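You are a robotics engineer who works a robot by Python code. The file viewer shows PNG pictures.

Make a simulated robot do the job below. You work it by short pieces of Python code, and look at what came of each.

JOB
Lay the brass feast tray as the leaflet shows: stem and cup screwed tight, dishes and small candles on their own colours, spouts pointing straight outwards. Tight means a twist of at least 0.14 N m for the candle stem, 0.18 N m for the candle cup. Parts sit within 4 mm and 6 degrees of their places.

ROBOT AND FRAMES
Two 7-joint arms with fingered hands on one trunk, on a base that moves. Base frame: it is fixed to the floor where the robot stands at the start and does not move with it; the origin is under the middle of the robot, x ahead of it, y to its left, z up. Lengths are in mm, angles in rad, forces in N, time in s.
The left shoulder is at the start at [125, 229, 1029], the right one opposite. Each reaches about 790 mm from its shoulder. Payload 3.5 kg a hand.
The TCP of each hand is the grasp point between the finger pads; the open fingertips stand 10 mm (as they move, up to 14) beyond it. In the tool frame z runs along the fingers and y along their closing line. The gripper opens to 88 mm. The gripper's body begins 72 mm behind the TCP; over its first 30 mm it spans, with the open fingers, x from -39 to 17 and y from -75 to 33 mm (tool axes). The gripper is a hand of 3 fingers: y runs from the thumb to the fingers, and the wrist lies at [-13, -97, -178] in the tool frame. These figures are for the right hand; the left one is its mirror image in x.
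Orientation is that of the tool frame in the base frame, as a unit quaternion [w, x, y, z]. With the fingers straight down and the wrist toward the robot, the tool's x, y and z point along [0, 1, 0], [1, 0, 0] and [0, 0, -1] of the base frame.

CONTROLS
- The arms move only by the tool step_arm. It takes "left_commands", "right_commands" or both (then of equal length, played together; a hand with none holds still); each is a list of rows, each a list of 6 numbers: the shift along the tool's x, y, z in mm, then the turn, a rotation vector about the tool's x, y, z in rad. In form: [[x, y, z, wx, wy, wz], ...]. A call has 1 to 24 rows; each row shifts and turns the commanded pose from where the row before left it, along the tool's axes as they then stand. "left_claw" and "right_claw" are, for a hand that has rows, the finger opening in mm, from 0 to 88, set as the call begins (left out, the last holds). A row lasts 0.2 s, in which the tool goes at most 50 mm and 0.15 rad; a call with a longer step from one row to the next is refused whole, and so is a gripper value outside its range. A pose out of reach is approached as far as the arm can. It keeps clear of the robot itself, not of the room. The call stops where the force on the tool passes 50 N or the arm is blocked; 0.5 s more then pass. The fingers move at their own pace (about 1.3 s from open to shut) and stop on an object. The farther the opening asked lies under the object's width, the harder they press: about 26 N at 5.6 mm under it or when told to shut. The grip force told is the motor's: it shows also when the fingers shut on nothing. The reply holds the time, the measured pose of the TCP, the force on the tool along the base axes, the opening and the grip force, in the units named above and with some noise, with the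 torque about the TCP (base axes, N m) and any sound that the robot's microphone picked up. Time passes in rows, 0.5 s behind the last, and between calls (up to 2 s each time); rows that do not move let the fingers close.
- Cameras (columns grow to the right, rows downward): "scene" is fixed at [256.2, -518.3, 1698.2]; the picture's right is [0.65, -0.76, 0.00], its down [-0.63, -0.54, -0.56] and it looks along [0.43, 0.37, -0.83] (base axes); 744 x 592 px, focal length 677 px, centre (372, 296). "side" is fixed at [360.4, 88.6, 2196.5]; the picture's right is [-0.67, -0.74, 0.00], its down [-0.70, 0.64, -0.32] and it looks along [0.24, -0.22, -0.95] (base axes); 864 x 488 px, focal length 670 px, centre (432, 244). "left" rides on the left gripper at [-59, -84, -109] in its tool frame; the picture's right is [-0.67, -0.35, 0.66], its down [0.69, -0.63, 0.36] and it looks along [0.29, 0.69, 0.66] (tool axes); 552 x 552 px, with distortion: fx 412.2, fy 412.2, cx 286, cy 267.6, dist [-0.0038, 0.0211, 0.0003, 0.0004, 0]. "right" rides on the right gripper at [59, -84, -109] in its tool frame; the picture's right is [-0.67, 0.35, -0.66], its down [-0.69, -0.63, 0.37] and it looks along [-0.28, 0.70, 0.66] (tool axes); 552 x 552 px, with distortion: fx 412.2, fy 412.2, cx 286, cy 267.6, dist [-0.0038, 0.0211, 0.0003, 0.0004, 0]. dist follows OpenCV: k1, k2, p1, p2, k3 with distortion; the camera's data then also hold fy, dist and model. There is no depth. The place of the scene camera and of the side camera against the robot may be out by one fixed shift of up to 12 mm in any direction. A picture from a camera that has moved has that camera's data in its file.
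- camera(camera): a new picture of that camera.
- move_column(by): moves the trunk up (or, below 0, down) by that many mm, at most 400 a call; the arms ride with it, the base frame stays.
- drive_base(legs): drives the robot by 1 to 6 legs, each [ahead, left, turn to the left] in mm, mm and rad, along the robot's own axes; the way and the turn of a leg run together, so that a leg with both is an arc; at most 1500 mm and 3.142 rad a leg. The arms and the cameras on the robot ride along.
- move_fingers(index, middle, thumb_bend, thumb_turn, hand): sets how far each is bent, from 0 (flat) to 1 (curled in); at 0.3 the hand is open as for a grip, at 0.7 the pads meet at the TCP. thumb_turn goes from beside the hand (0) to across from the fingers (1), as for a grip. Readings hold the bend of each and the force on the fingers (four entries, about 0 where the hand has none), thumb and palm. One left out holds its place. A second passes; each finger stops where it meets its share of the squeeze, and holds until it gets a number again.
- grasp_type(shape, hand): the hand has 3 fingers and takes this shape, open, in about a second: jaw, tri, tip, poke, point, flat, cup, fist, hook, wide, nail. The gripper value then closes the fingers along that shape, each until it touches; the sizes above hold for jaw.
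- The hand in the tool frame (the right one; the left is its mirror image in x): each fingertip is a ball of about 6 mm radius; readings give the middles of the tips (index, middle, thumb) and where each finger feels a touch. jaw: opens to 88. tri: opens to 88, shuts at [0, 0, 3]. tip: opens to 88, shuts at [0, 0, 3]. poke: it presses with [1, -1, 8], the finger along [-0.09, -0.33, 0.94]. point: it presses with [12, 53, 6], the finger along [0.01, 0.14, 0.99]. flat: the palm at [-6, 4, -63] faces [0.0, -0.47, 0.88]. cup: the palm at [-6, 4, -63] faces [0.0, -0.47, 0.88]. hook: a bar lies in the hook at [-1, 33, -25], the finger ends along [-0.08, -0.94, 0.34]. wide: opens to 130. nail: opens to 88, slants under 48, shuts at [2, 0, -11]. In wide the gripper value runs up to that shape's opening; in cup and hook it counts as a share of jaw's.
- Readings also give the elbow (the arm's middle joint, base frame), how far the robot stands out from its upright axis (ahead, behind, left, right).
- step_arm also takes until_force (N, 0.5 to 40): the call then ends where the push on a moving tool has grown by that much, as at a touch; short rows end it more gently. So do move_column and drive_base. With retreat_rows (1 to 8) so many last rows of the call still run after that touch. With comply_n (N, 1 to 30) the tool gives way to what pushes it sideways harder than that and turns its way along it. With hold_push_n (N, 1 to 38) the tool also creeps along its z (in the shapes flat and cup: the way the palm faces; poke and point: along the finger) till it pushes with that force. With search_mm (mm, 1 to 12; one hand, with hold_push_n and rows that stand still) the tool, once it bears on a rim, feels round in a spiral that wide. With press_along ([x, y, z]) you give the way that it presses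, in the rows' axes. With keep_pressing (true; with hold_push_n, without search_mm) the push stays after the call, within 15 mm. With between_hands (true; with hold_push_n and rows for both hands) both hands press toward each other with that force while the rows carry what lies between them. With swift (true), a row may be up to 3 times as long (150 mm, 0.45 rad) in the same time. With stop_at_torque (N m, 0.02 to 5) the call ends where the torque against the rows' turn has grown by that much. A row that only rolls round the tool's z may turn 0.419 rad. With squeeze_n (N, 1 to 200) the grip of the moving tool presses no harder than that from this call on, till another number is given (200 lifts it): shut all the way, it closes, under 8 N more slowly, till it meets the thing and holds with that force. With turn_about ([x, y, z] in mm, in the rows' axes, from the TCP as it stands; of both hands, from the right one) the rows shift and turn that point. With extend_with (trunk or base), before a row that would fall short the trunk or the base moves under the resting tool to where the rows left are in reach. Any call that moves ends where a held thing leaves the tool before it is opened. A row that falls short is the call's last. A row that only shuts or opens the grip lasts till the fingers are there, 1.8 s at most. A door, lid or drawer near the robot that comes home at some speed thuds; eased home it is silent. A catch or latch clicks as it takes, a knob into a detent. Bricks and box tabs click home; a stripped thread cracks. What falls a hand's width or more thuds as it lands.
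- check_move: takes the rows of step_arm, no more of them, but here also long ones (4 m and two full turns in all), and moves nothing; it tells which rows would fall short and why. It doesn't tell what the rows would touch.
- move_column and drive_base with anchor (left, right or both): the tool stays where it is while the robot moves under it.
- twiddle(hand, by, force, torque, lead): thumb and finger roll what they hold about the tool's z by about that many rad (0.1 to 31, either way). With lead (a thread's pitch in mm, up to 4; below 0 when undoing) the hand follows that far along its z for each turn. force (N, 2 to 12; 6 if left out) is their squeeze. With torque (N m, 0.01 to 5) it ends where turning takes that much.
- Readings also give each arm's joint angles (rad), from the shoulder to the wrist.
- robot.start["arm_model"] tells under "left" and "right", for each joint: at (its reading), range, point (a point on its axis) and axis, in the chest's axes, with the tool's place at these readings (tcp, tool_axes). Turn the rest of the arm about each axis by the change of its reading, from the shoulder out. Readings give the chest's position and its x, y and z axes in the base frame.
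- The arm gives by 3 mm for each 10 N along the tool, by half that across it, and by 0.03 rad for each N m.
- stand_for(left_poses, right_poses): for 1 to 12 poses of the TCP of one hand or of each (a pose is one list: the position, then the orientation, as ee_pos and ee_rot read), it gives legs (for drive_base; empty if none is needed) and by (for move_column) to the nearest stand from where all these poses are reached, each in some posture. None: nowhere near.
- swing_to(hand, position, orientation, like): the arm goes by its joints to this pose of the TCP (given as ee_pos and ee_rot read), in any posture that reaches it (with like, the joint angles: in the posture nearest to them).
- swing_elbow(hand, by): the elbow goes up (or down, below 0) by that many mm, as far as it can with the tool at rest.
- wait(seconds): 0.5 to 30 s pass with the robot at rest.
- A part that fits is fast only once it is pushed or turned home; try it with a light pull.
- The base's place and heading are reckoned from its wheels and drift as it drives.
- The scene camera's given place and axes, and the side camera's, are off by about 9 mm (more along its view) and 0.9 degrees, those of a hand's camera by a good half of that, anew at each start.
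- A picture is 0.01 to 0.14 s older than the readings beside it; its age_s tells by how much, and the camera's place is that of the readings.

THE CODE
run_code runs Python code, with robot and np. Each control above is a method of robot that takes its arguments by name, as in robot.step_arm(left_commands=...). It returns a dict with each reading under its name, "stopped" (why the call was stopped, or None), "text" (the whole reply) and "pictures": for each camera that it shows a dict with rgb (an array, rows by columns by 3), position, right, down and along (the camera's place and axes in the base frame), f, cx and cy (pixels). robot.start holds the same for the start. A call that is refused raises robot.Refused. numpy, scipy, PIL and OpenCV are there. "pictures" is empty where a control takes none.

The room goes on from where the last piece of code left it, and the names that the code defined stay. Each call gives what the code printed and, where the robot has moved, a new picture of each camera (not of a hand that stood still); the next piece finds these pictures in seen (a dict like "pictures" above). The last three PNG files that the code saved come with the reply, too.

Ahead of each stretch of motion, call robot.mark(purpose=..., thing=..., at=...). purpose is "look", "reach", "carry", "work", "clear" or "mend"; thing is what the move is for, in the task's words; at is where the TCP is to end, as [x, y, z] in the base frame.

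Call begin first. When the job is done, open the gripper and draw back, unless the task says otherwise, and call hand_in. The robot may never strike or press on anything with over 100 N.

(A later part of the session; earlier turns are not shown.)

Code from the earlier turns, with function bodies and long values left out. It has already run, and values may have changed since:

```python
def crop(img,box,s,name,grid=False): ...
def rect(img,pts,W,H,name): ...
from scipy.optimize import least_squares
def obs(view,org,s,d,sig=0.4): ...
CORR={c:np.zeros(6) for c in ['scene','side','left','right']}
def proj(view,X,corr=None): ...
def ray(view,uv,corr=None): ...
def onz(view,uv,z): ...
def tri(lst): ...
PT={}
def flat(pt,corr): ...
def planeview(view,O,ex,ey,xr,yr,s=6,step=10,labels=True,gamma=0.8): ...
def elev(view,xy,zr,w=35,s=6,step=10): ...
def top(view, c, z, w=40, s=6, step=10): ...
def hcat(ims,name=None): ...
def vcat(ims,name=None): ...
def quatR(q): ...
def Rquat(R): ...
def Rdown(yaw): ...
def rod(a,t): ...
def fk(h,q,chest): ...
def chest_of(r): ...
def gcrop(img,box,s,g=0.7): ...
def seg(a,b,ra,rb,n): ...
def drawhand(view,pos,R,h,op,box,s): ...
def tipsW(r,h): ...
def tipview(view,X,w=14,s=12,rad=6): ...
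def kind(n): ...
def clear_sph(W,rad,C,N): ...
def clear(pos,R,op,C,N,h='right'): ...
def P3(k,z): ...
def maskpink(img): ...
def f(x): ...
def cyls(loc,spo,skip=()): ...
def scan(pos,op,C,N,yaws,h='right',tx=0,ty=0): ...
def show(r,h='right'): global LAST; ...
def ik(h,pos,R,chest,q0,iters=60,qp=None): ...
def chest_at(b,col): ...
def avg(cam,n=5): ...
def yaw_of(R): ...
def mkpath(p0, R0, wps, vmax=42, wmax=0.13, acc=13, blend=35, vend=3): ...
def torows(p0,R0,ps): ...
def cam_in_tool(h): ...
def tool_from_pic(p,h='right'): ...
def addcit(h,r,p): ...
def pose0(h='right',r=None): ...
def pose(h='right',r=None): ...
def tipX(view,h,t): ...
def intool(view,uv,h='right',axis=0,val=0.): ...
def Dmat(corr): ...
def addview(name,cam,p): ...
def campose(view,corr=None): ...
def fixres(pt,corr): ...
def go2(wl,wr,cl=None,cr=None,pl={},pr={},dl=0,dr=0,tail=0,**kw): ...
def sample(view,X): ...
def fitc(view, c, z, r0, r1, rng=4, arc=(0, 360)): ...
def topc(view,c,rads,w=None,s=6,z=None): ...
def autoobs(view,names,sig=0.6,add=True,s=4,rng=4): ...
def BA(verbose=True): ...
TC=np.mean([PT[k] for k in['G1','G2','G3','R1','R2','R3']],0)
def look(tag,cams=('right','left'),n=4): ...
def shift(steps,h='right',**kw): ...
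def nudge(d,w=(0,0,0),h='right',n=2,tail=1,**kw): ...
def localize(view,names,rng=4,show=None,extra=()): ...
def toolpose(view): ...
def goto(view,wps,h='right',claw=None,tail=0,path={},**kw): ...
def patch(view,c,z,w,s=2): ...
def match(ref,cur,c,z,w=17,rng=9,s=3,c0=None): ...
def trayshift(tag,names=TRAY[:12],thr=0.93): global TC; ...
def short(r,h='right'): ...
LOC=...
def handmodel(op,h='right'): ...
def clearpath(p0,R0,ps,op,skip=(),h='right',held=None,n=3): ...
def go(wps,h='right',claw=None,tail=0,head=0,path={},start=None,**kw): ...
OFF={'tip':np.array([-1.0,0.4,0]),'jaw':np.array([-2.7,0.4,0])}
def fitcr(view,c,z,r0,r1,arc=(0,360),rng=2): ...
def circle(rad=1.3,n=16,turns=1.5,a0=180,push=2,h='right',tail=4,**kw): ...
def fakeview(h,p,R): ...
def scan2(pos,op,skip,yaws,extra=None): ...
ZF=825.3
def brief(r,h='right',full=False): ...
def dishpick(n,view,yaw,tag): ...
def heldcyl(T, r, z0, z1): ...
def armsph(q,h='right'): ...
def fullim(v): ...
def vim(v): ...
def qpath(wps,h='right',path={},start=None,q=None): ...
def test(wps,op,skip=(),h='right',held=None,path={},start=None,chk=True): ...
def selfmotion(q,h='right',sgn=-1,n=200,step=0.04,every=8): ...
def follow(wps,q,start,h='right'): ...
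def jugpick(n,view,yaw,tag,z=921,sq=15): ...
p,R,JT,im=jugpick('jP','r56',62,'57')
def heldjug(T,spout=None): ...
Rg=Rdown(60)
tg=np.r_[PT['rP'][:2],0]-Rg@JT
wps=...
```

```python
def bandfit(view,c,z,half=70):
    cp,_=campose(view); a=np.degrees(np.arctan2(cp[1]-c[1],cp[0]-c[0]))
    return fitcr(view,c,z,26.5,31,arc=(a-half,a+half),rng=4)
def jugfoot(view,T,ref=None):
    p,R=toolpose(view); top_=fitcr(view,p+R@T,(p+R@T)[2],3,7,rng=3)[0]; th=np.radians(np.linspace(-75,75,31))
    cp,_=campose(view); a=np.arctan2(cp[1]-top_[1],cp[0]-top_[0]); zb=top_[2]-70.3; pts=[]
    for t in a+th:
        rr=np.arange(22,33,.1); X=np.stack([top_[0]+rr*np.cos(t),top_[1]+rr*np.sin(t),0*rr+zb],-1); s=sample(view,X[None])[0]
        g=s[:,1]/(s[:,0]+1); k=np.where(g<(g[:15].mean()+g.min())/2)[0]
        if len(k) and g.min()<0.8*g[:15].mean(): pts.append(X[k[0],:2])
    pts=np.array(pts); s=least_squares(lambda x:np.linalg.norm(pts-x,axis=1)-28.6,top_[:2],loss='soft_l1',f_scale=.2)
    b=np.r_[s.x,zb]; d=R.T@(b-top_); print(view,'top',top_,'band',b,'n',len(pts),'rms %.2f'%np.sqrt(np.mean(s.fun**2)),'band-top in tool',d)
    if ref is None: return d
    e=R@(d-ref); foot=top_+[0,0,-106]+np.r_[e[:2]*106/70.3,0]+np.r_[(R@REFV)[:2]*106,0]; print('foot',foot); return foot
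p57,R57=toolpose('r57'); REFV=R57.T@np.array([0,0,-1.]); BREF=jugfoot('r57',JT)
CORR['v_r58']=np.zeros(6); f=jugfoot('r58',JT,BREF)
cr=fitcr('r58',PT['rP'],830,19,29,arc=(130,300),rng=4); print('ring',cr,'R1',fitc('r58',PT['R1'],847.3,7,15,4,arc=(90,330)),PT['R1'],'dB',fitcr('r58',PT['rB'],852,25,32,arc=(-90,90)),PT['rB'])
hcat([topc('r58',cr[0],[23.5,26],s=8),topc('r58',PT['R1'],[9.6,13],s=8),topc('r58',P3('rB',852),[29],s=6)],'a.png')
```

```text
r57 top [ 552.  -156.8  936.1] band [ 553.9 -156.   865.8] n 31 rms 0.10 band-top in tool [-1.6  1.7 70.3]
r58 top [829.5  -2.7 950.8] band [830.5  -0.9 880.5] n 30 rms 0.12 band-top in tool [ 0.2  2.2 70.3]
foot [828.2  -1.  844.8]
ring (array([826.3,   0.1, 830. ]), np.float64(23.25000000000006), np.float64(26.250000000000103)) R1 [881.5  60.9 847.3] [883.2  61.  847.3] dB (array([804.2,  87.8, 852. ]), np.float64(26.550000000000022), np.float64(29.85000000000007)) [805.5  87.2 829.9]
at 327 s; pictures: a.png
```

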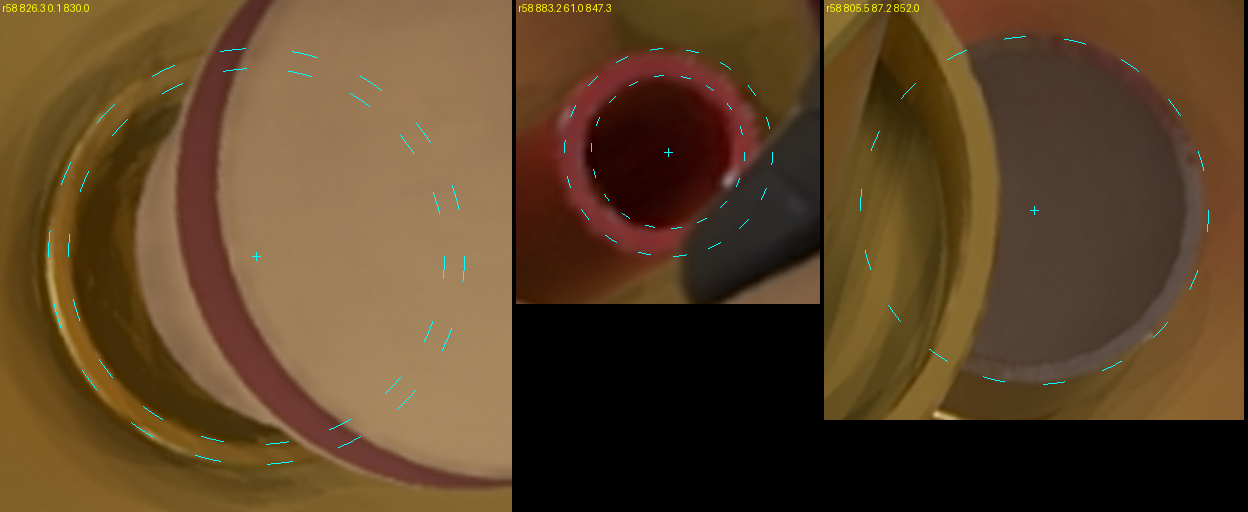

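```python
d=np.r_[cr[0][:2]-f[:2],0]; print(d)
r=shift([d*.5+[0,0,-4],d*.5+[0,0,-4],[0,0,-4],[0,0,-2.5],[0,0,-2],[0,0,-1.5],[0,0,-1.5],[0,0,-1.5],[0,0,-1]],until_force=3)
look('59'); localize('l59',['G1','R3','rYB'],rng=6); f=jugfoot('r59',JT,BREF)
print('R1',fitc('r59',PT['R1'],847.3,7,15,4,arc=(90,330)),PT['R1'])
hcat([vim('r59'),elev('l59',PT['rP'],(815,945),w=45,s=5)],'a.png')
```

```text
[-1.9  1.1  0. ]
right t 329.0 pos [825.8   2.2 917.8] yaw 59.7 tilt [0.1 0.1] F [-0.2, 0.0, -1.3] open 14.7 ff [8.4, 6.9, 13.7, 0.0] q [0.67, 1.0, -0.63, 1.44, 1.8, -1.14, -0.28] elbow [ 532. -218. 1120.] stopped: stopped in row 9 (right hand): the force on the tool changed by as much as was asked; the commanded pose now lies on the row's line, as far along as the tool got
   > right_touch: [[3.1, 8.7, 2.7], [-7.8, 9.2, 2.7], [-0.5, -10.7, 2.4]]
loc l59 [ 1.  -0.2 -0.1] [0.01, -0.01, 0.02] res px [0.3 0.5 0.5]
r59 top [828.2  -0.8 932.6] band [829.9   1.2 862.3] n 31 rms 0.12 band-top in tool [-0.5  2.4 70.3]
foot [828.    1.1 826.6]
R1 [884.2  61.6 847.3] [883.2  61.  847.3]
at 329 s; pictures: scene, right, side, a.png
```

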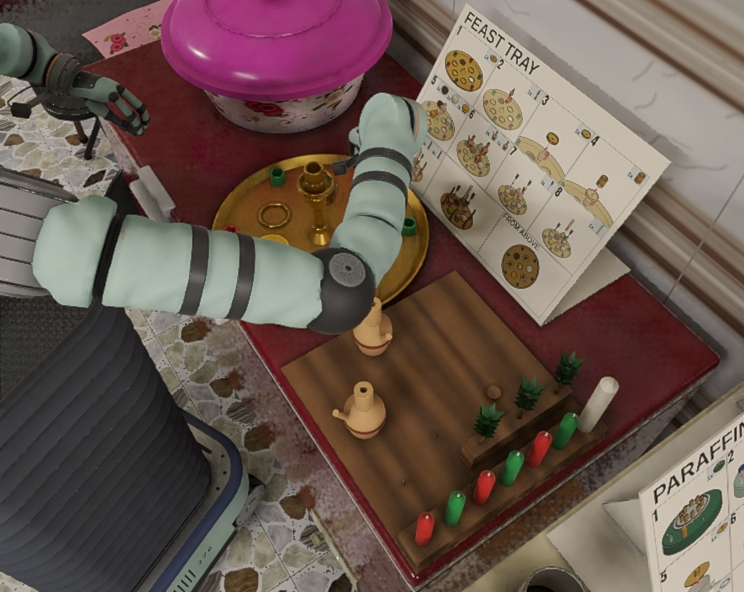

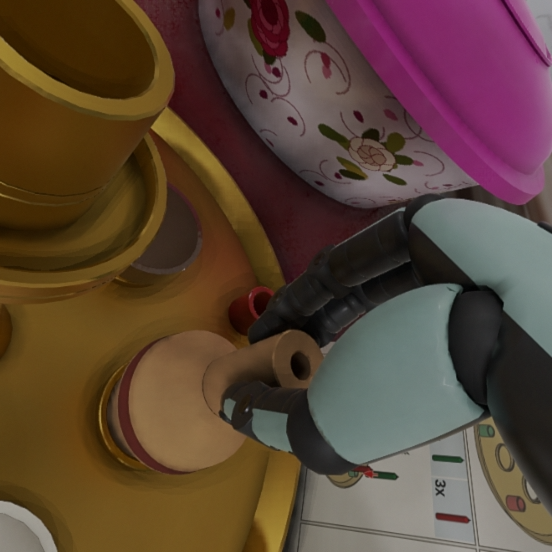

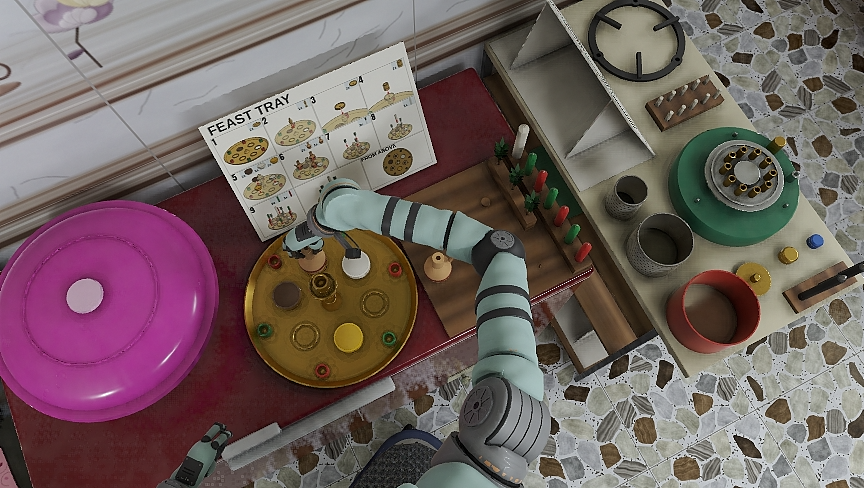

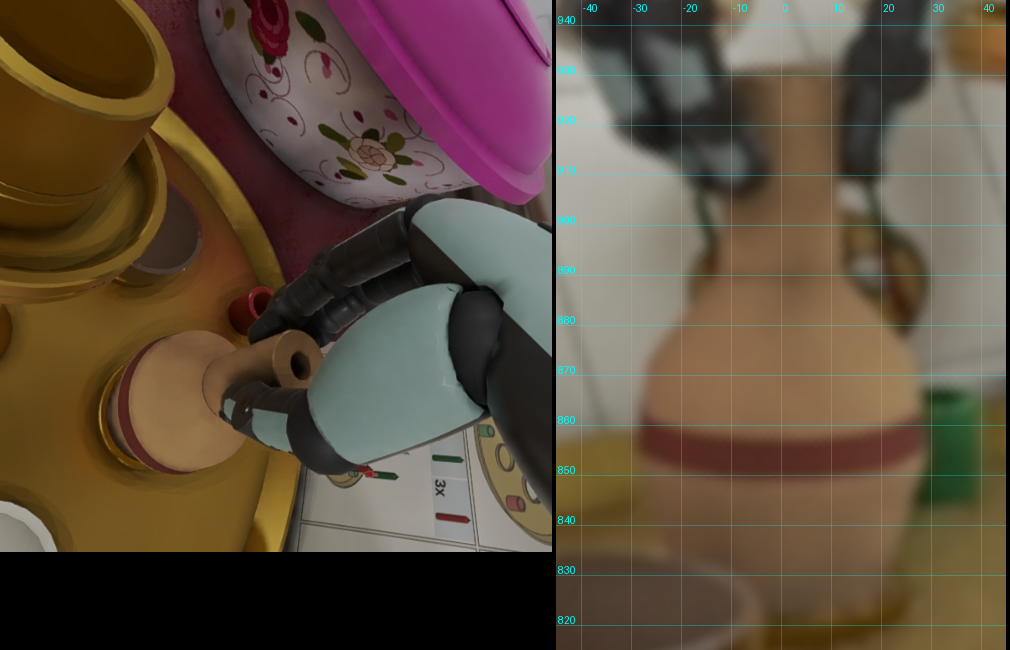

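```python
LOC['jP']=P3('rP',ZF)
p,R=pose(); Rg=Rdown(67); tg=np.r_[PT['jB'][:2],0]-Rg@OFF['jaw']
wps=[(p+[0,0,35],R,15),(np.r_[p[:2]+[-8,-35],975],R,30),(np.r_[700,-150,982],Rg,60),(np.r_[tg[:2]+[25,15],980],Rg,20),(tg+[0,0,962],Rg)]
ch,ca=test(wps,44,skip=('jP',)); assert ch>15 and ca>15
robot.mark(purpose='clear',thing='plain jug',at=[float(p[0]),float(p[1]),960.])
r=robot.step_arm(right_commands=[[0]*6],right_claw=44); brief(r)
robot.mark(purpose='reach',thing='spouted jug',at=[float(tg[0]),float(tg[1]),921.])
r=go(wps,tail=1)
look('60',['right','left','scene','side']); a=localize('r60',['jB'],rng=6)
print(toolpose('r60')[0]); localize('l60',['G1','R3','rYB'],rng=6)
hcat([a,topc('sc60',P3('rP',931),[4.5,12],w=45,s=5),topc('sd60',P3('rP',931),[4.5,12],w=45,s=5),elev('l60',PT['rP'],(815,945),w=45,s=4)],'a.png')
```

```text
15 rows; hand 22.8 ('jB', 'sph21', 'row', 14) | arm (106.5, 'cup', 0) True q [-1.0, 1.28, 0.64, 1.86, 2.48, -1.27, -1.09] elbow [ 235. -324. 1232.]
every row is in reach
right t 330.5 pos [825.4   1.4 917. ] yaw 59.8 tilt [ 0.1 -0.1] F [-0.04, 0.01, 0.14] open 42.1 ff [0.1, 0.0, 0.0, 0.0] q [0.67, 1.0, -0.62, 1.44, 1.8, -1.14, -0.28] elbow [ 530. -220. 1119.] stopped: None
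right t 333.8 pos [ 532.9 -259.3  961.2] yaw 67.0 tilt [0.2 0.2] F [-0.5, 0.7, -0.3] open 42.2 ff [0.0, 0.1, 0.1, 0.0] q [-0.86, 1.14, 0.66, 1.88, 2.4, -1.45, -0.95] elbow [ 224. -317. 1189.] stopped: None
loc r60 [-1.1 -0.5 -0.6] [-0.02, 0.03, 0.0] res px [0.1]
[ 531.8 -259.8  960.6]
loc l60 [ 0.8 -0.3 -0.4] [0.03, 0.0, 0.0] res px [0.4 0.6 0.6]
at 334 s; pictures: scene, right, side, a.png
```

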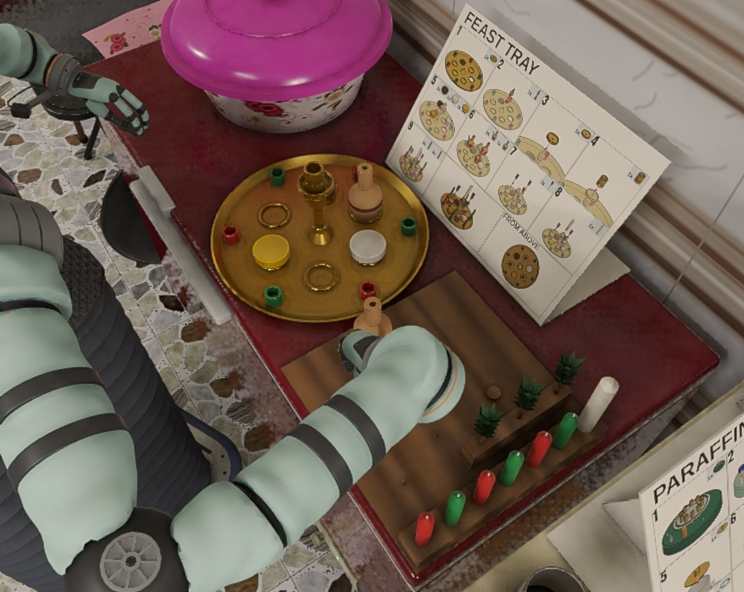

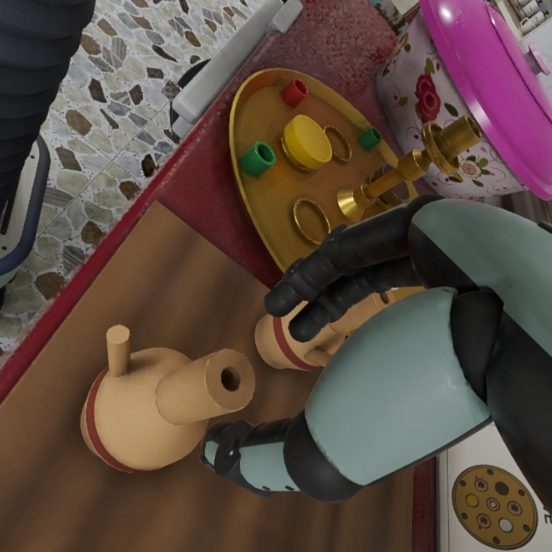

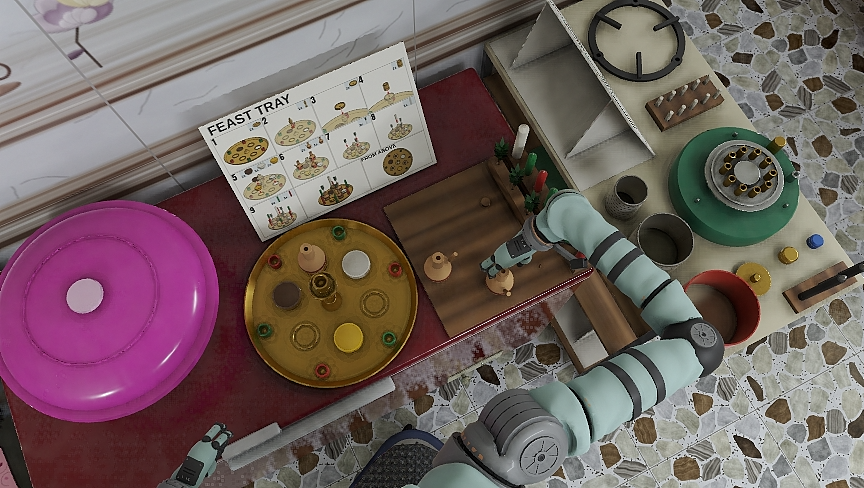

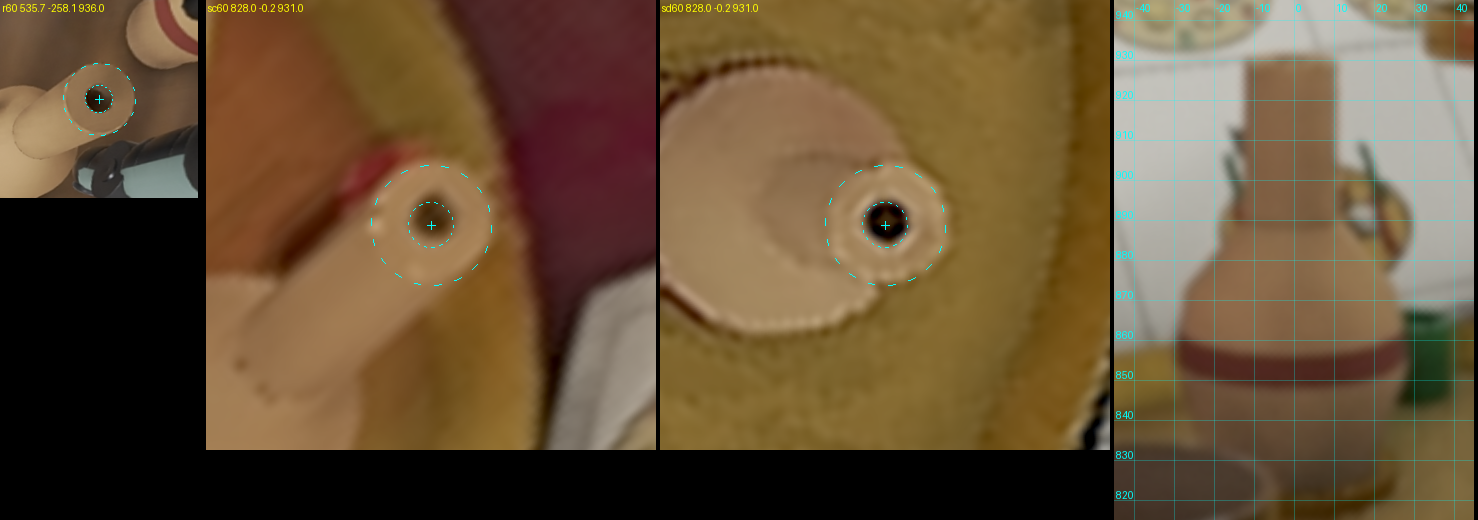

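```python
im60=topc('r60',PT['spB'],[4.5],w=12,s=14)
p,R,JT,im=jugpick('jB','r60',67,'61')
def spoutfit(view,top_,guess):
    c=fitc(view,np.r_[top_[:2]+40*np.array([np.cos(np.radians(guess)),np.sin(np.radians(guess))]),0],top_[2]-31.2,2.5,6,rng=3); d=c-top_
    a=np.degrees(np.arctan2(d[1],d[0])); print(view,'spout',c,'r %.1f ang %.1f'%(np.hypot(*d[:2]),a)); return a,topc(view,c,[4.5],w=12,s=14)
a60,i1=spoutfit('r60',PT['jB'],156.3); a61,i2=spoutfit('r61',p+R@JT,156.3)
hcat([im,im60,i1,i2],'a.png')
REFV=R.T@np.array([0,0,-1.]); BREF=jugfoot('r61',JT)
print('target',np.degrees(np.arctan2(*(PT['rYB']-TC)[1::-1])),np.degrees(np.arctan2(*(PT['rWY']-TC)[1::-1])),TC)
```

```text
right t 335.3 pos [ 532.7 -257.5  922.4] yaw 66.9 tilt [0.1 0.1] F [-0.3, -0.9, 0.2] open 42.2 ff [0.0, 0.1, 0.0, 0.1] q [-0.78, 1.1, 0.54, 1.83, 2.32, -1.41, -1.0] elbow [ 232. -312. 1168.] stopped: None
right t 337.0 pos [ 532.2 -257.7  922.1] yaw 66.9 tilt [0.1 0.1] F [0.02, 0.14, 0.15] open 16.4 ff [5.4, 6.1, 9.7, 0.0] q [-0.78, 1.1, 0.54, 1.83, 2.32, -1.41, -1.0] elbow [ 232. -312. 1168.] stopped: None
   > right_touch: [[3.2, 10.3, 2.5], [-7.4, 9.9, 4.3], [-0.6, -11.3, 2.1]]
jug top [ 534.  -258.9  936. ] 4.3500000000000005 12.050000000000008 in tool [ -2.2  -0.3 -13.9]
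r60 spout [ 497.9 -242.9  904.8] r 39.6 ang 156.2
r61 spout [ 498.  -243.1  904.8] r 39.3 ang 156.3
r61 top [ 534.  -258.9  936. ] band [ 536.1 -257.5  865.7] n 28 rms 0.18 band-top in tool [-1.2  1.9 70.3]
target 104.7777706584 -135.5371858918688 [741.1  24.4 847.2]
at 337 s; pictures: scene, right, side, a.png
```

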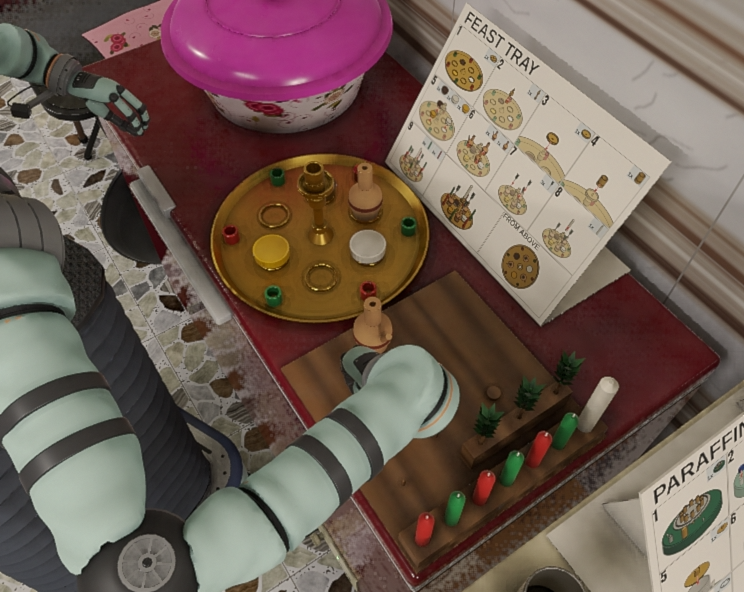

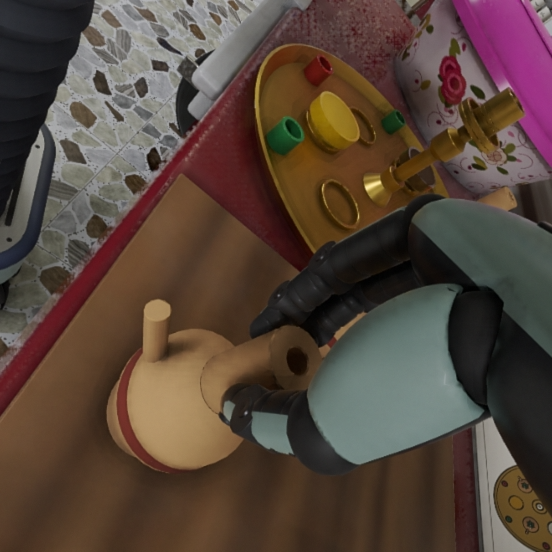

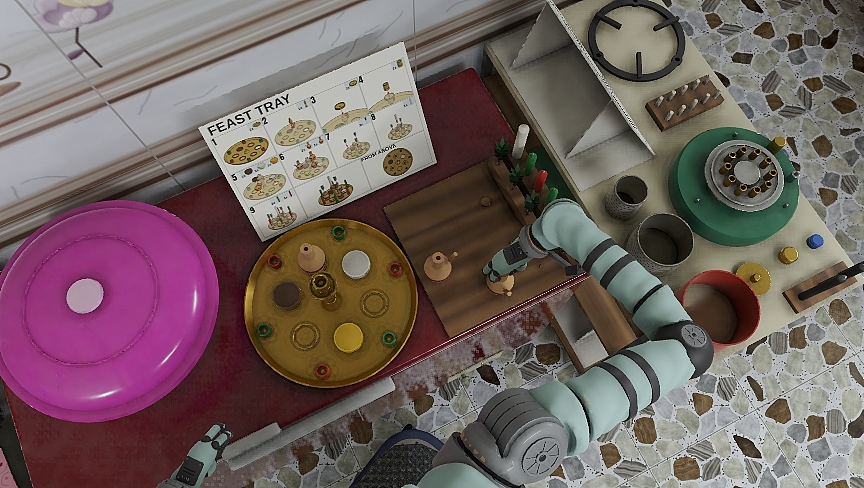

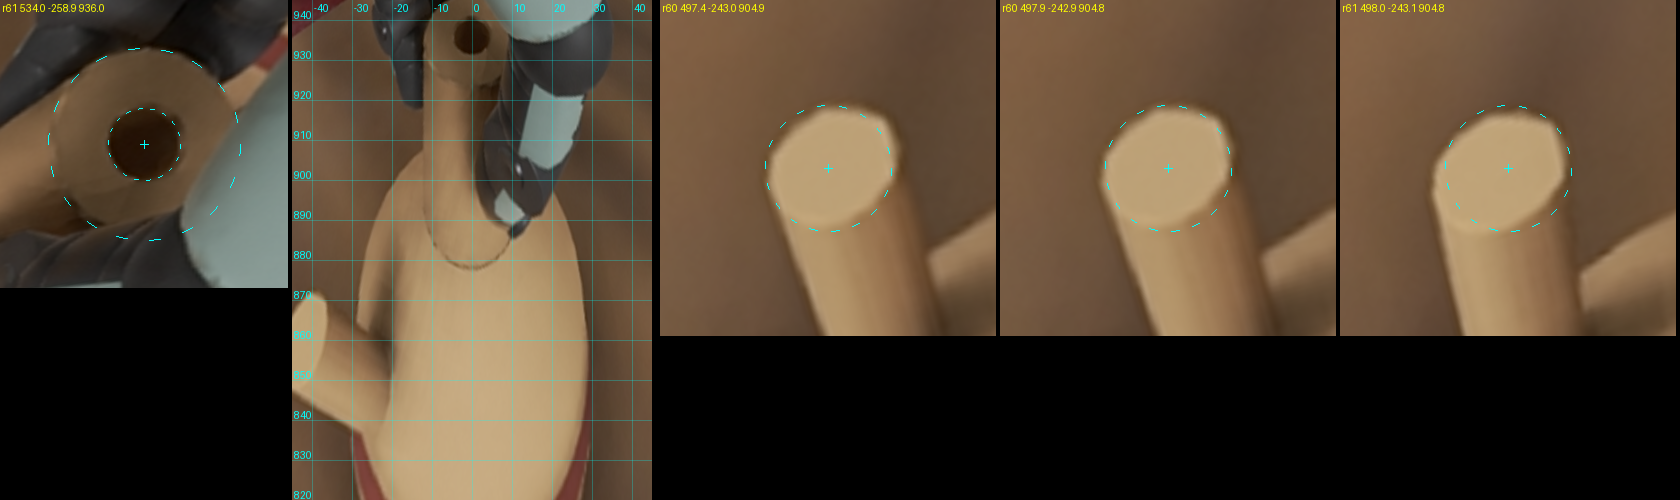

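```python
yB=66.9+104.5-156.5; Rg=Rdown(yB); tg=np.r_[PT['rYB'][:2],0]-Rg@JT; tg[2]=0
HJ=heldjug(JT,(1,0))
wps=[(p+[0,0,30],R,15),(np.r_[p[:2]+[5,45],968],R,30),(np.r_[560,-130,970],Rdown(62),40),(np.r_[632,10,975],Rdown(45),50),(np.r_[672,98,975],Rdown(22),30),(tg+[0,0,968],Rg,18),(tg+[0,0,934],Rg)]
test(wps[:-1]+[(tg+[0,0,916],Rg)],16,skip=('jB',),held=HJ,path=dict(vmax=32,acc=9)); qpath(wps,path=dict(vmax=32,acc=9))
```

```text
20 rows; hand 29.2 ('dY', 'held', 'row', 14) | arm (93.8, 'cup', 19) True q [0.56, 0.79, -0.75, 2.06, 0.91, -1.65, 1.46] elbow [ 510. -183. 1058.]
every row is in reach
0 [ 532. -258.  927.] 67 [-0.77, 1.12, 0.53, 1.83, 2.33, -1.41, -0.99] True [ 228. -315. 1169.]
1 [ 532. -257.  941.] 67 [-0.8, 1.13, 0.58, 1.85, 2.35, -1.42, -0.97] True [ 226. -316. 1177.]
2 [ 534. -244.  957.] 67 [-0.83, 1.15, 0.62, 1.91, 2.36, -1.4, -0.92] True [ 225. -318. 1186.]
3 [ 538. -215.  965.] 67 [-0.84, 1.17, 0.62, 2.01, 2.3, -1.34, -0.83] True [ 227. -319. 1190.]
4 [ 545. -186.  969.] 65 [-0.82, 1.19, 0.59, 2.1, 2.22, -1.25, -0.73] True [ 235. -322. 1192.]
5 [ 553. -156.  969.] 64 [-0.79, 1.23, 0.53, 2.18, 2.12, -1.16, -0.61] True [ 248. -325. 1194.]
6 [ 563. -128.  970.] 61 [-0.73, 1.29, 0.46, 2.24, 2.0, -1.06, -0.47] True [ 267. -328. 1198.]
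7 [ 575. -100.  971.] 58 [-0.65, 1.36, 0.35, 2.29, 1.86, -0.96, -0.29] True [ 292. -331. 1205.]
8 [589. -73. 972.] 55 [-0.52, 1.45, 0.21, 2.33, 1.7, -0.87, -0.06] True [ 323. -332. 1213.]
9 [603. -46. 973.] 52 [-0.3, 1.5, 0.0, 2.36, 1.52, -0.84, 0.2] True [ 356. -329. 1215.]
10 [617. -19. 974.] 48 [-0.06, 1.46, -0.2, 2.38, 1.39, -0.94, 0.46] True [ 385. -322. 1197.]
11 [630.   8. 975.] 44 [0.13, 1.35, -0.34, 2.39, 1.29, -1.11, 0.7] True [ 412. -308. 1166.]
12 [644.  36. 975.] 38 [0.28, 1.23, -0.45, 2.39, 1.22, -1.31, 0.94] True [ 441. -287. 1136.]
13 [656.  63. 975.] 31 [0.41, 1.1, -0.55, 2.38, 1.16, -1.51, 1.19] True [ 470. -260. 1111.]
14 [671.  89. 974.] 24 [0.52, 0.98, -0.64, 2.33, 1.13, -1.7, 1.41] True [ 497. -228. 1092.]
15 [695. 106. 971.] 18 [0.59, 0.88, -0.68, 2.24, 1.11, -1.79, 1.52] True [ 517. -201. 1083.]
16 [715. 113. 962.] 15 [0.62, 0.83, -0.7, 2.15, 1.07, -1.79, 1.53] True [ 524. -187. 1076.]
17 [718. 114. 947.] 15 [0.6, 0.81, -0.71, 2.11, 1.01, -1.75, 1.51] True [ 520. -184. 1069.]
18 [718. 114. 937.] 15 [0.58, 0.81, -0.73, 2.1, 0.98, -1.72, 1.49] True [ 516. -184. 1065.]
19 [718. 114. 934.] 15 [0.58, 0.8, -0.73, 2.09, 0.97, -1.71, 1.49] True [ 515. -184. 1064.]
at 337 s; pictures: scene, side
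```

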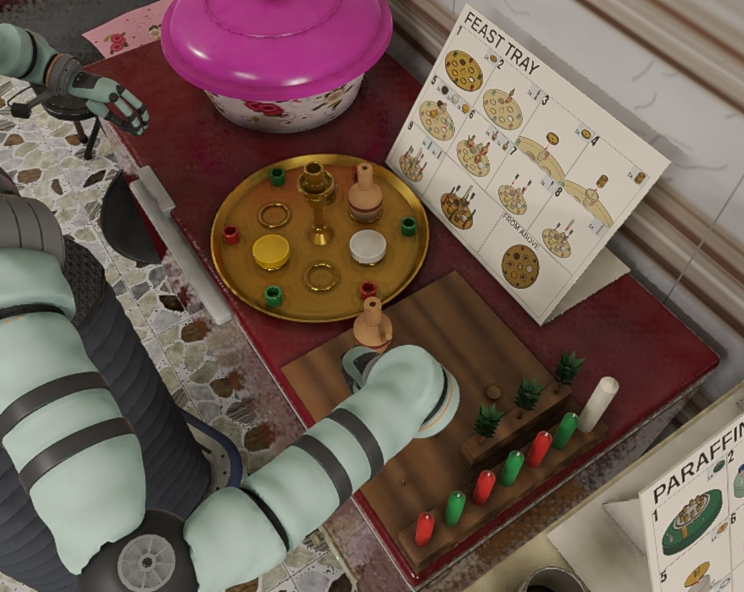

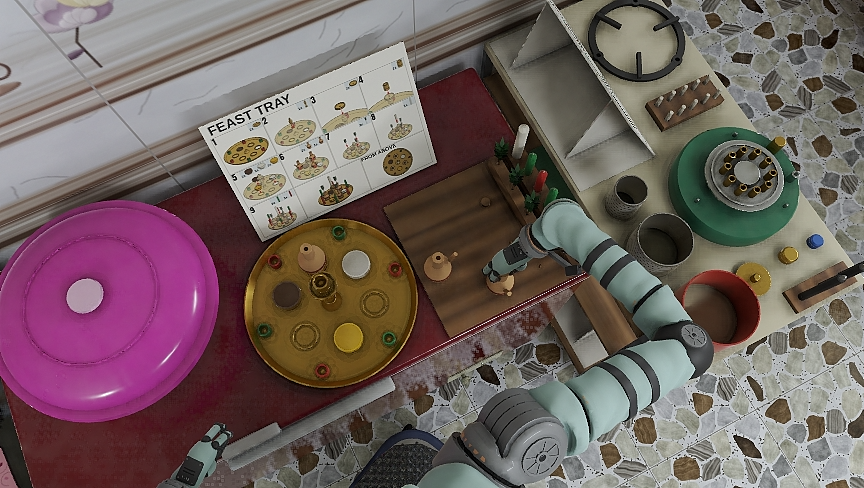

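```python
ch,ca=test(wps,16,skip=('jB',),held=HJ,path=dict(vmax=32,acc=9)); assert ch>15 and ca>15
robot.mark(purpose='carry',thing='spouted jug',at=[float(tg[0]),float(tg[1]),916.])
r=go(wps,tail=2,path=dict(vmax=32,acc=9))
look('62',['right','left']); localize('l62',['G1','R3'],rng=6)
a=localize('r62',['G1']); f=jugfoot('r62',JT,BREF); p,R=toolpose('r62'); sa,i1=spoutfit('r62',fitcr('r62',p+R@JT,(p+R@JT)[2],3,7,rng=3)[0],104.5)
cr=fitcr('r62',PT['rYB'],830,19,29,arc=(85,255),rng=4); print('ring',cr,PT['rYB'])
hcat([a,i1,topc('r62',cr[0],[23.5,26],s=6),elev('l62',PT['rYB'],(815,960),w=45,s=4)],'a.png')
```

```text
20 rows; hand 29.0 ('dY', 'held', 'row', 15) | arm (105.9, 'jA', 19) True q [0.58, 0.8, -0.73, 2.09, 0.97, -1.71, 1.49] elbow [ 515. -184. 1064.]
every row is in reach
right t 342.1 pos [717.3 115.3 933.7] yaw 15.2 tilt [-0.1 -0.2] F [-0.03, 0.12, -1.12] open 13.7 ff [6.5, 7.0, 12.4, 0.0] q [0.55, 0.78, -0.7, 2.12, 0.97, -1.75, 1.48] elbow [ 510. -180. 1057.] stopped: None
   > right_touch: [[3.6, 8.8, 2.7], [-8.5, 9.8, 4.3], [-0.9, -12.1, 2.8]]
loc l62 [ 1.6 -0.3 -0.4] [0.01, -0.01, 0.03] res px [0.5 0.5]
loc r62 [-1.  -0.1 -0.5] [-0.01, 0.04, -0.0] res px [0.2]
r62 top [716.4 111.6 947. ] band [717.6 111.8 876.7] n 26 rms 0.11 band-top in tool [ 0.1  1.5 70.3]
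foot [714.7 113.  841. ]
r62 spout [705.2 150.1 915.8] r 40.1 ang 106.2
ring (array([718.2, 111.5, 830. ]), np.float64(25.550000000000093), np.float64(26.450000000000106)) [718.1 111.4 829.9]
at 342 s; pictures: scene, right, side, a.png
```

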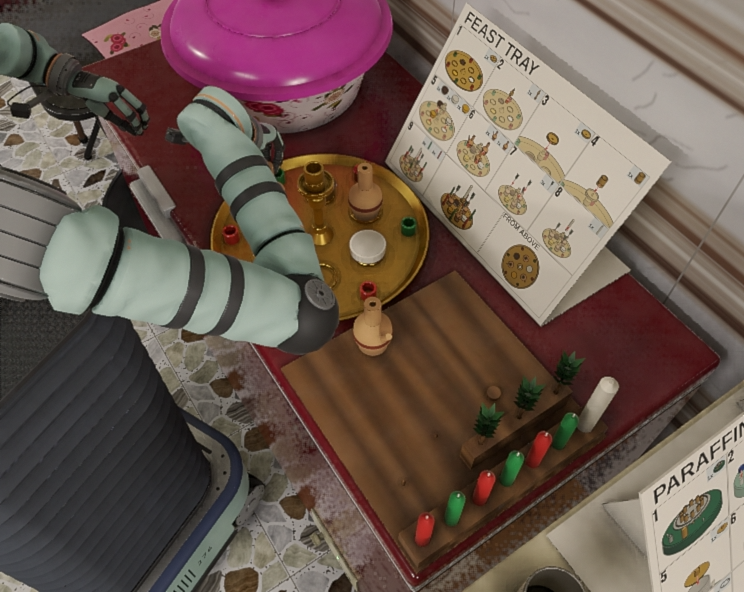

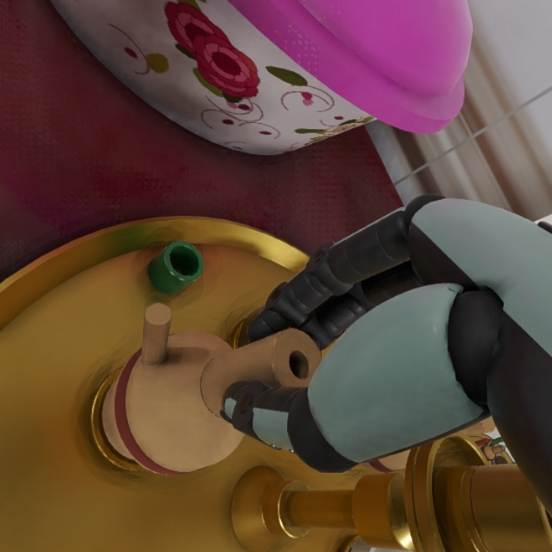

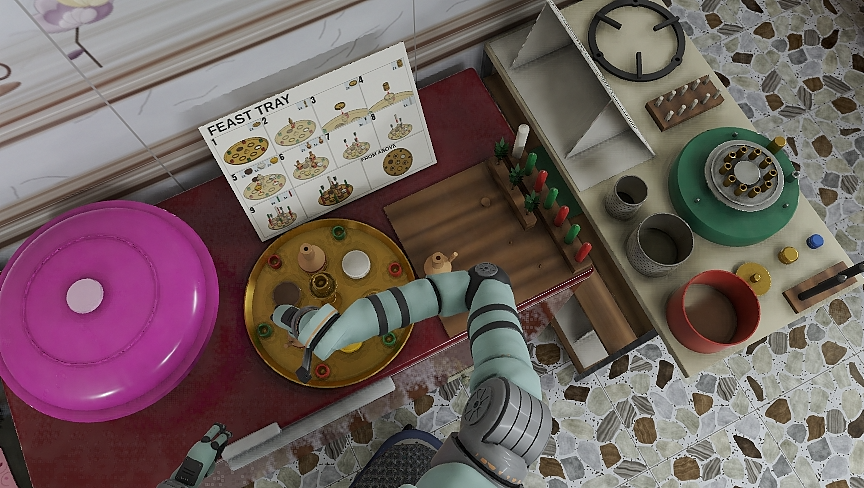

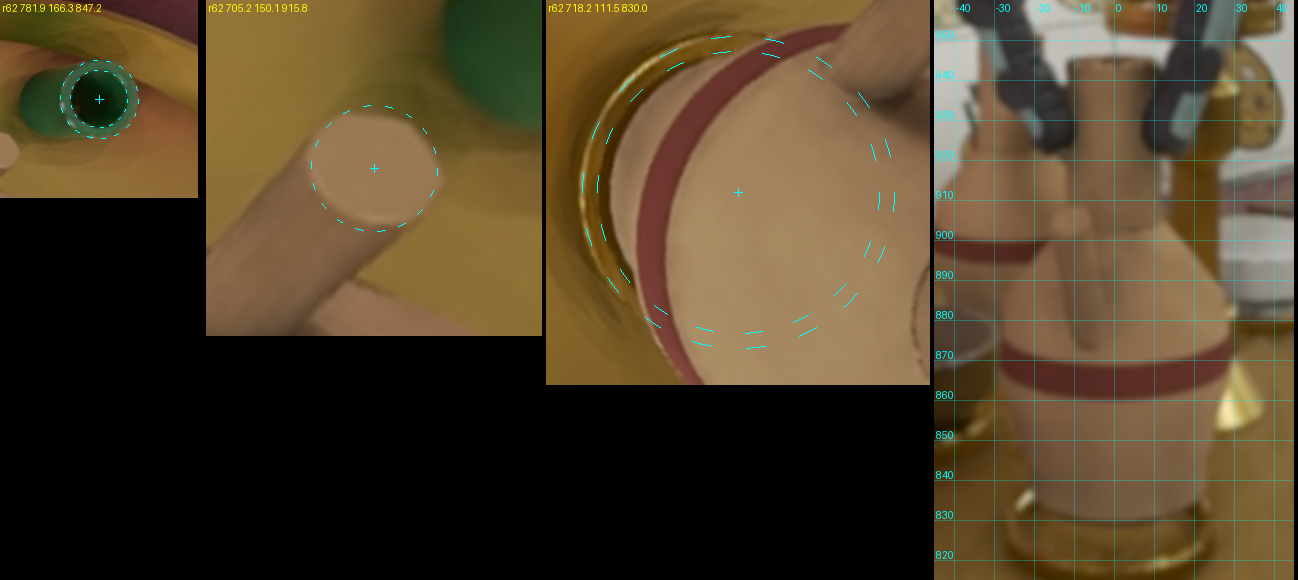

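```python
def shiftw(steps,ws,h='right',**kw):
    p,R=pose(h); rows=[[float(x) for x in np.r_[R.T@np.array(d,float),R.T@np.array([0,0,np.radians(w)])]] for d,w in zip(steps,list(ws)+[0]*24)]
    r=robot.step_arm(**{h+'_commands':rows},**kw); brief(r,h); return r
d=np.array([2.9,-1.4,0])
r=shiftw([d*.5+[0,0,-3],d*.5+[0,0,-3],[0,0,-3],[0,0,-2.5],[0,0,-2],[0,0,-1.5],[0,0,-1.5],[0,0,-1],[0,0,-1]],[-.5,-.5],until_force=3)
look('63',['right','left']); localize('l63',['G1','R3'],rng=6)
a=localize('r63',['G1']); f=jugfoot('r63',JT,BREF); p,R=toolpose('r63'); sa,i1=spoutfit('r63',fitcr('r63',p+R@JT,(p+R@JT)[2],3,7,rng=3)[0],104.5)
hcat([vim('r63'),i1,elev('l63',PT['rYB'],(815,945),w=45,s=5)],'a.png')
```

```text
right t 344.0 pos [719.7 111.  919.8] yaw 14.3 tilt [-0.3 -0.2] F [-0.3, 0.8, 0.2] open 13.7 ff [6.8, 7.1, 13.0, 0.1] q [0.53, 0.77, -0.7, 2.08, 0.93, -1.71, 1.46] elbow [ 511. -179. 1054.] stopped: stopped in row 7 (right hand): the force on the tool changed by as much as was asked; the commanded pose now lies on the row's line, as far along as the tool got
   > right_touch: [[4.8, 8.3, 3.3], [-8.2, 11.0, 3.5], [-0.6, -10.3, 2.6]]
loc l63 [ 1.8 -0.4 -0.4] [0.01, -0.01, 0.02] res px [0.6 0.6]
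loc r63 [-0.3  1.4 -0.1] [0.03, 0.01, 0.03] res px [0.2]
r63 top [719.6 108.8 933.5] band [720.5 109.1 863.2] n 26 rms 0.17 band-top in tool [ 0.2  1.3 70.3]
foot [717.3 110.4 827.5]
r63 spout [708.6 147.4 902.3] r 40.2 ang 105.9
at 344 s; pictures: scene, right, side, a.png
```

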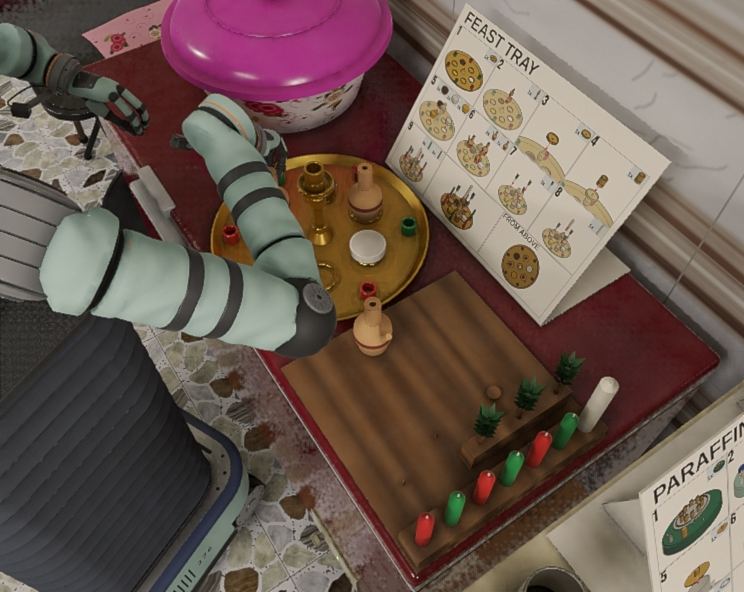

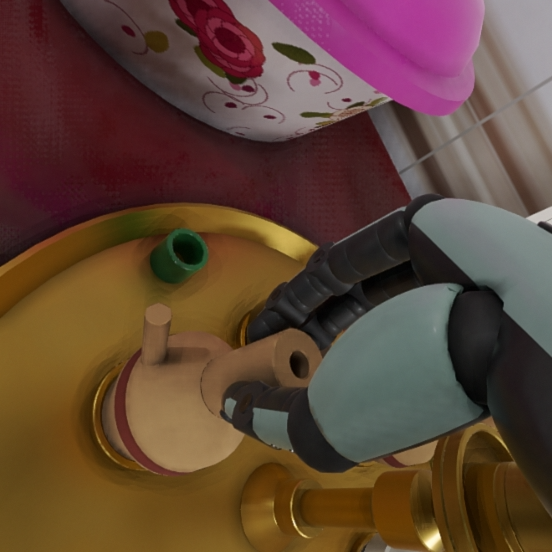

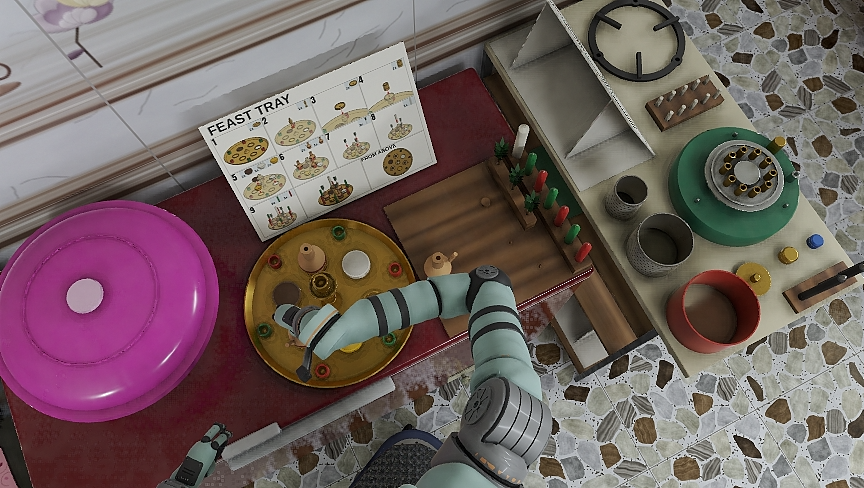

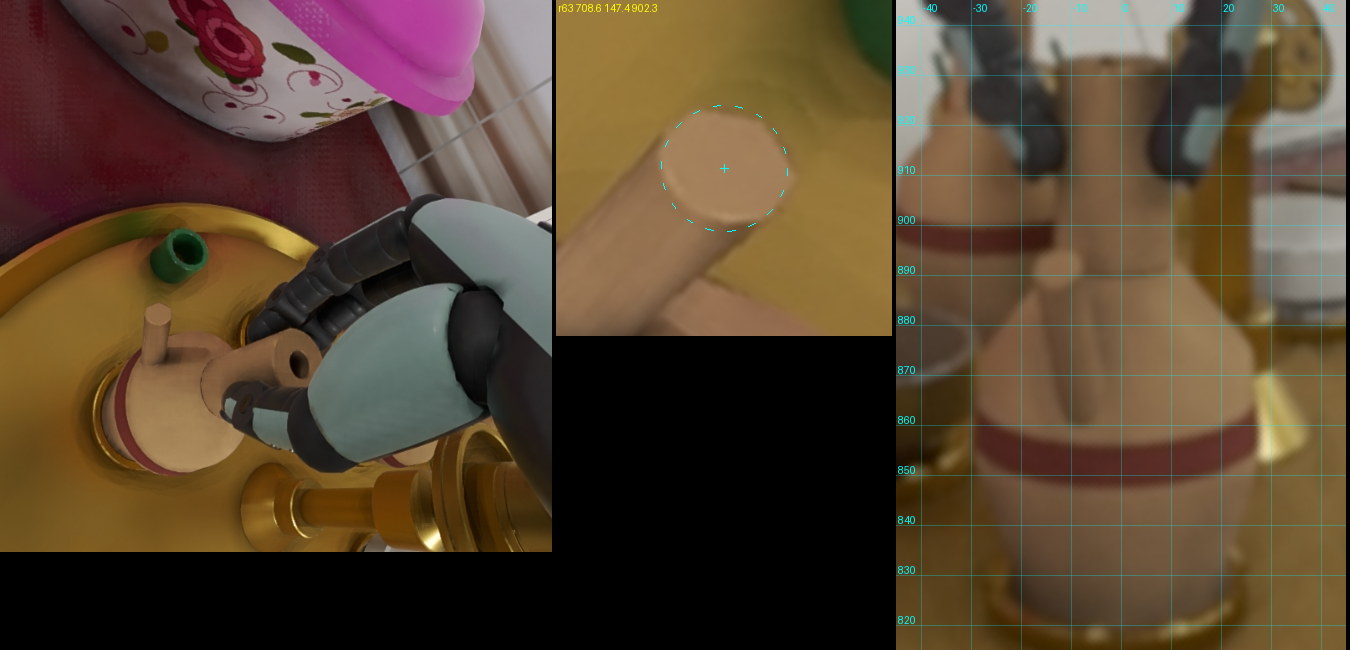

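```python
r=shift([[-0.2,1.2,0],[0,0,-1],[0,0,-1],[0,0,-1],[0,0,-1]],until_force=2.5)
look('64',['right','left']); localize('l64',['G1','R3'],rng=6)
a=localize('r64',['G1']); f=jugfoot('r64',JT,BREF); p,R=toolpose('r64'); sa,i1=spoutfit('r64',fitcr('r64',p+R@JT,(p+R@JT)[2],3,7,rng=3)[0],104.5)
hcat([vim('r64'),i1,elev('l64',PT['rYB'],(815,945),w=45,s=5)],'a.png')
```

```text
right t 345.5 pos [719.1 114.1 919.8] yaw 14.3 tilt [-0.3 -0.2] F [-0.7, 0.5, 0.1] open 13.7 ff [6.9, 7.3, 13.2, 0.0] q [0.53, 0.77, -0.71, 2.08, 0.92, -1.71, 1.47] elbow [ 506. -181. 1049.] stopped: stopped in row 5 (right hand): the force on the tool changed by as much as was asked; the commanded pose now lies on the row's line, as far along as the tool got
   > right_touch: [[3.5, 8.6, 3.1], [-9.0, 9.7, 3.7], [-1.5, -10.5, 1.7]]
loc l64 [ 1.8 -0.4 -0.4] [0.01, -0.02, 0.02] res px [0.7 0.7]
loc r64 [-0.4  0.3 -0.2] [0.01, 0.02, 0.01] res px [0.1]
r64 top [718.9 111.2 933.5] band [720.  110.1 863.2] n 27 rms 0.18 band-top in tool [-1.1  1.4 70.3]
foot [717.  110.7 827.5]
r64 spout [707.3 149.1 902.3] r 39.6 ang 106.9
at 345 s; pictures: scene, side, a.png
```

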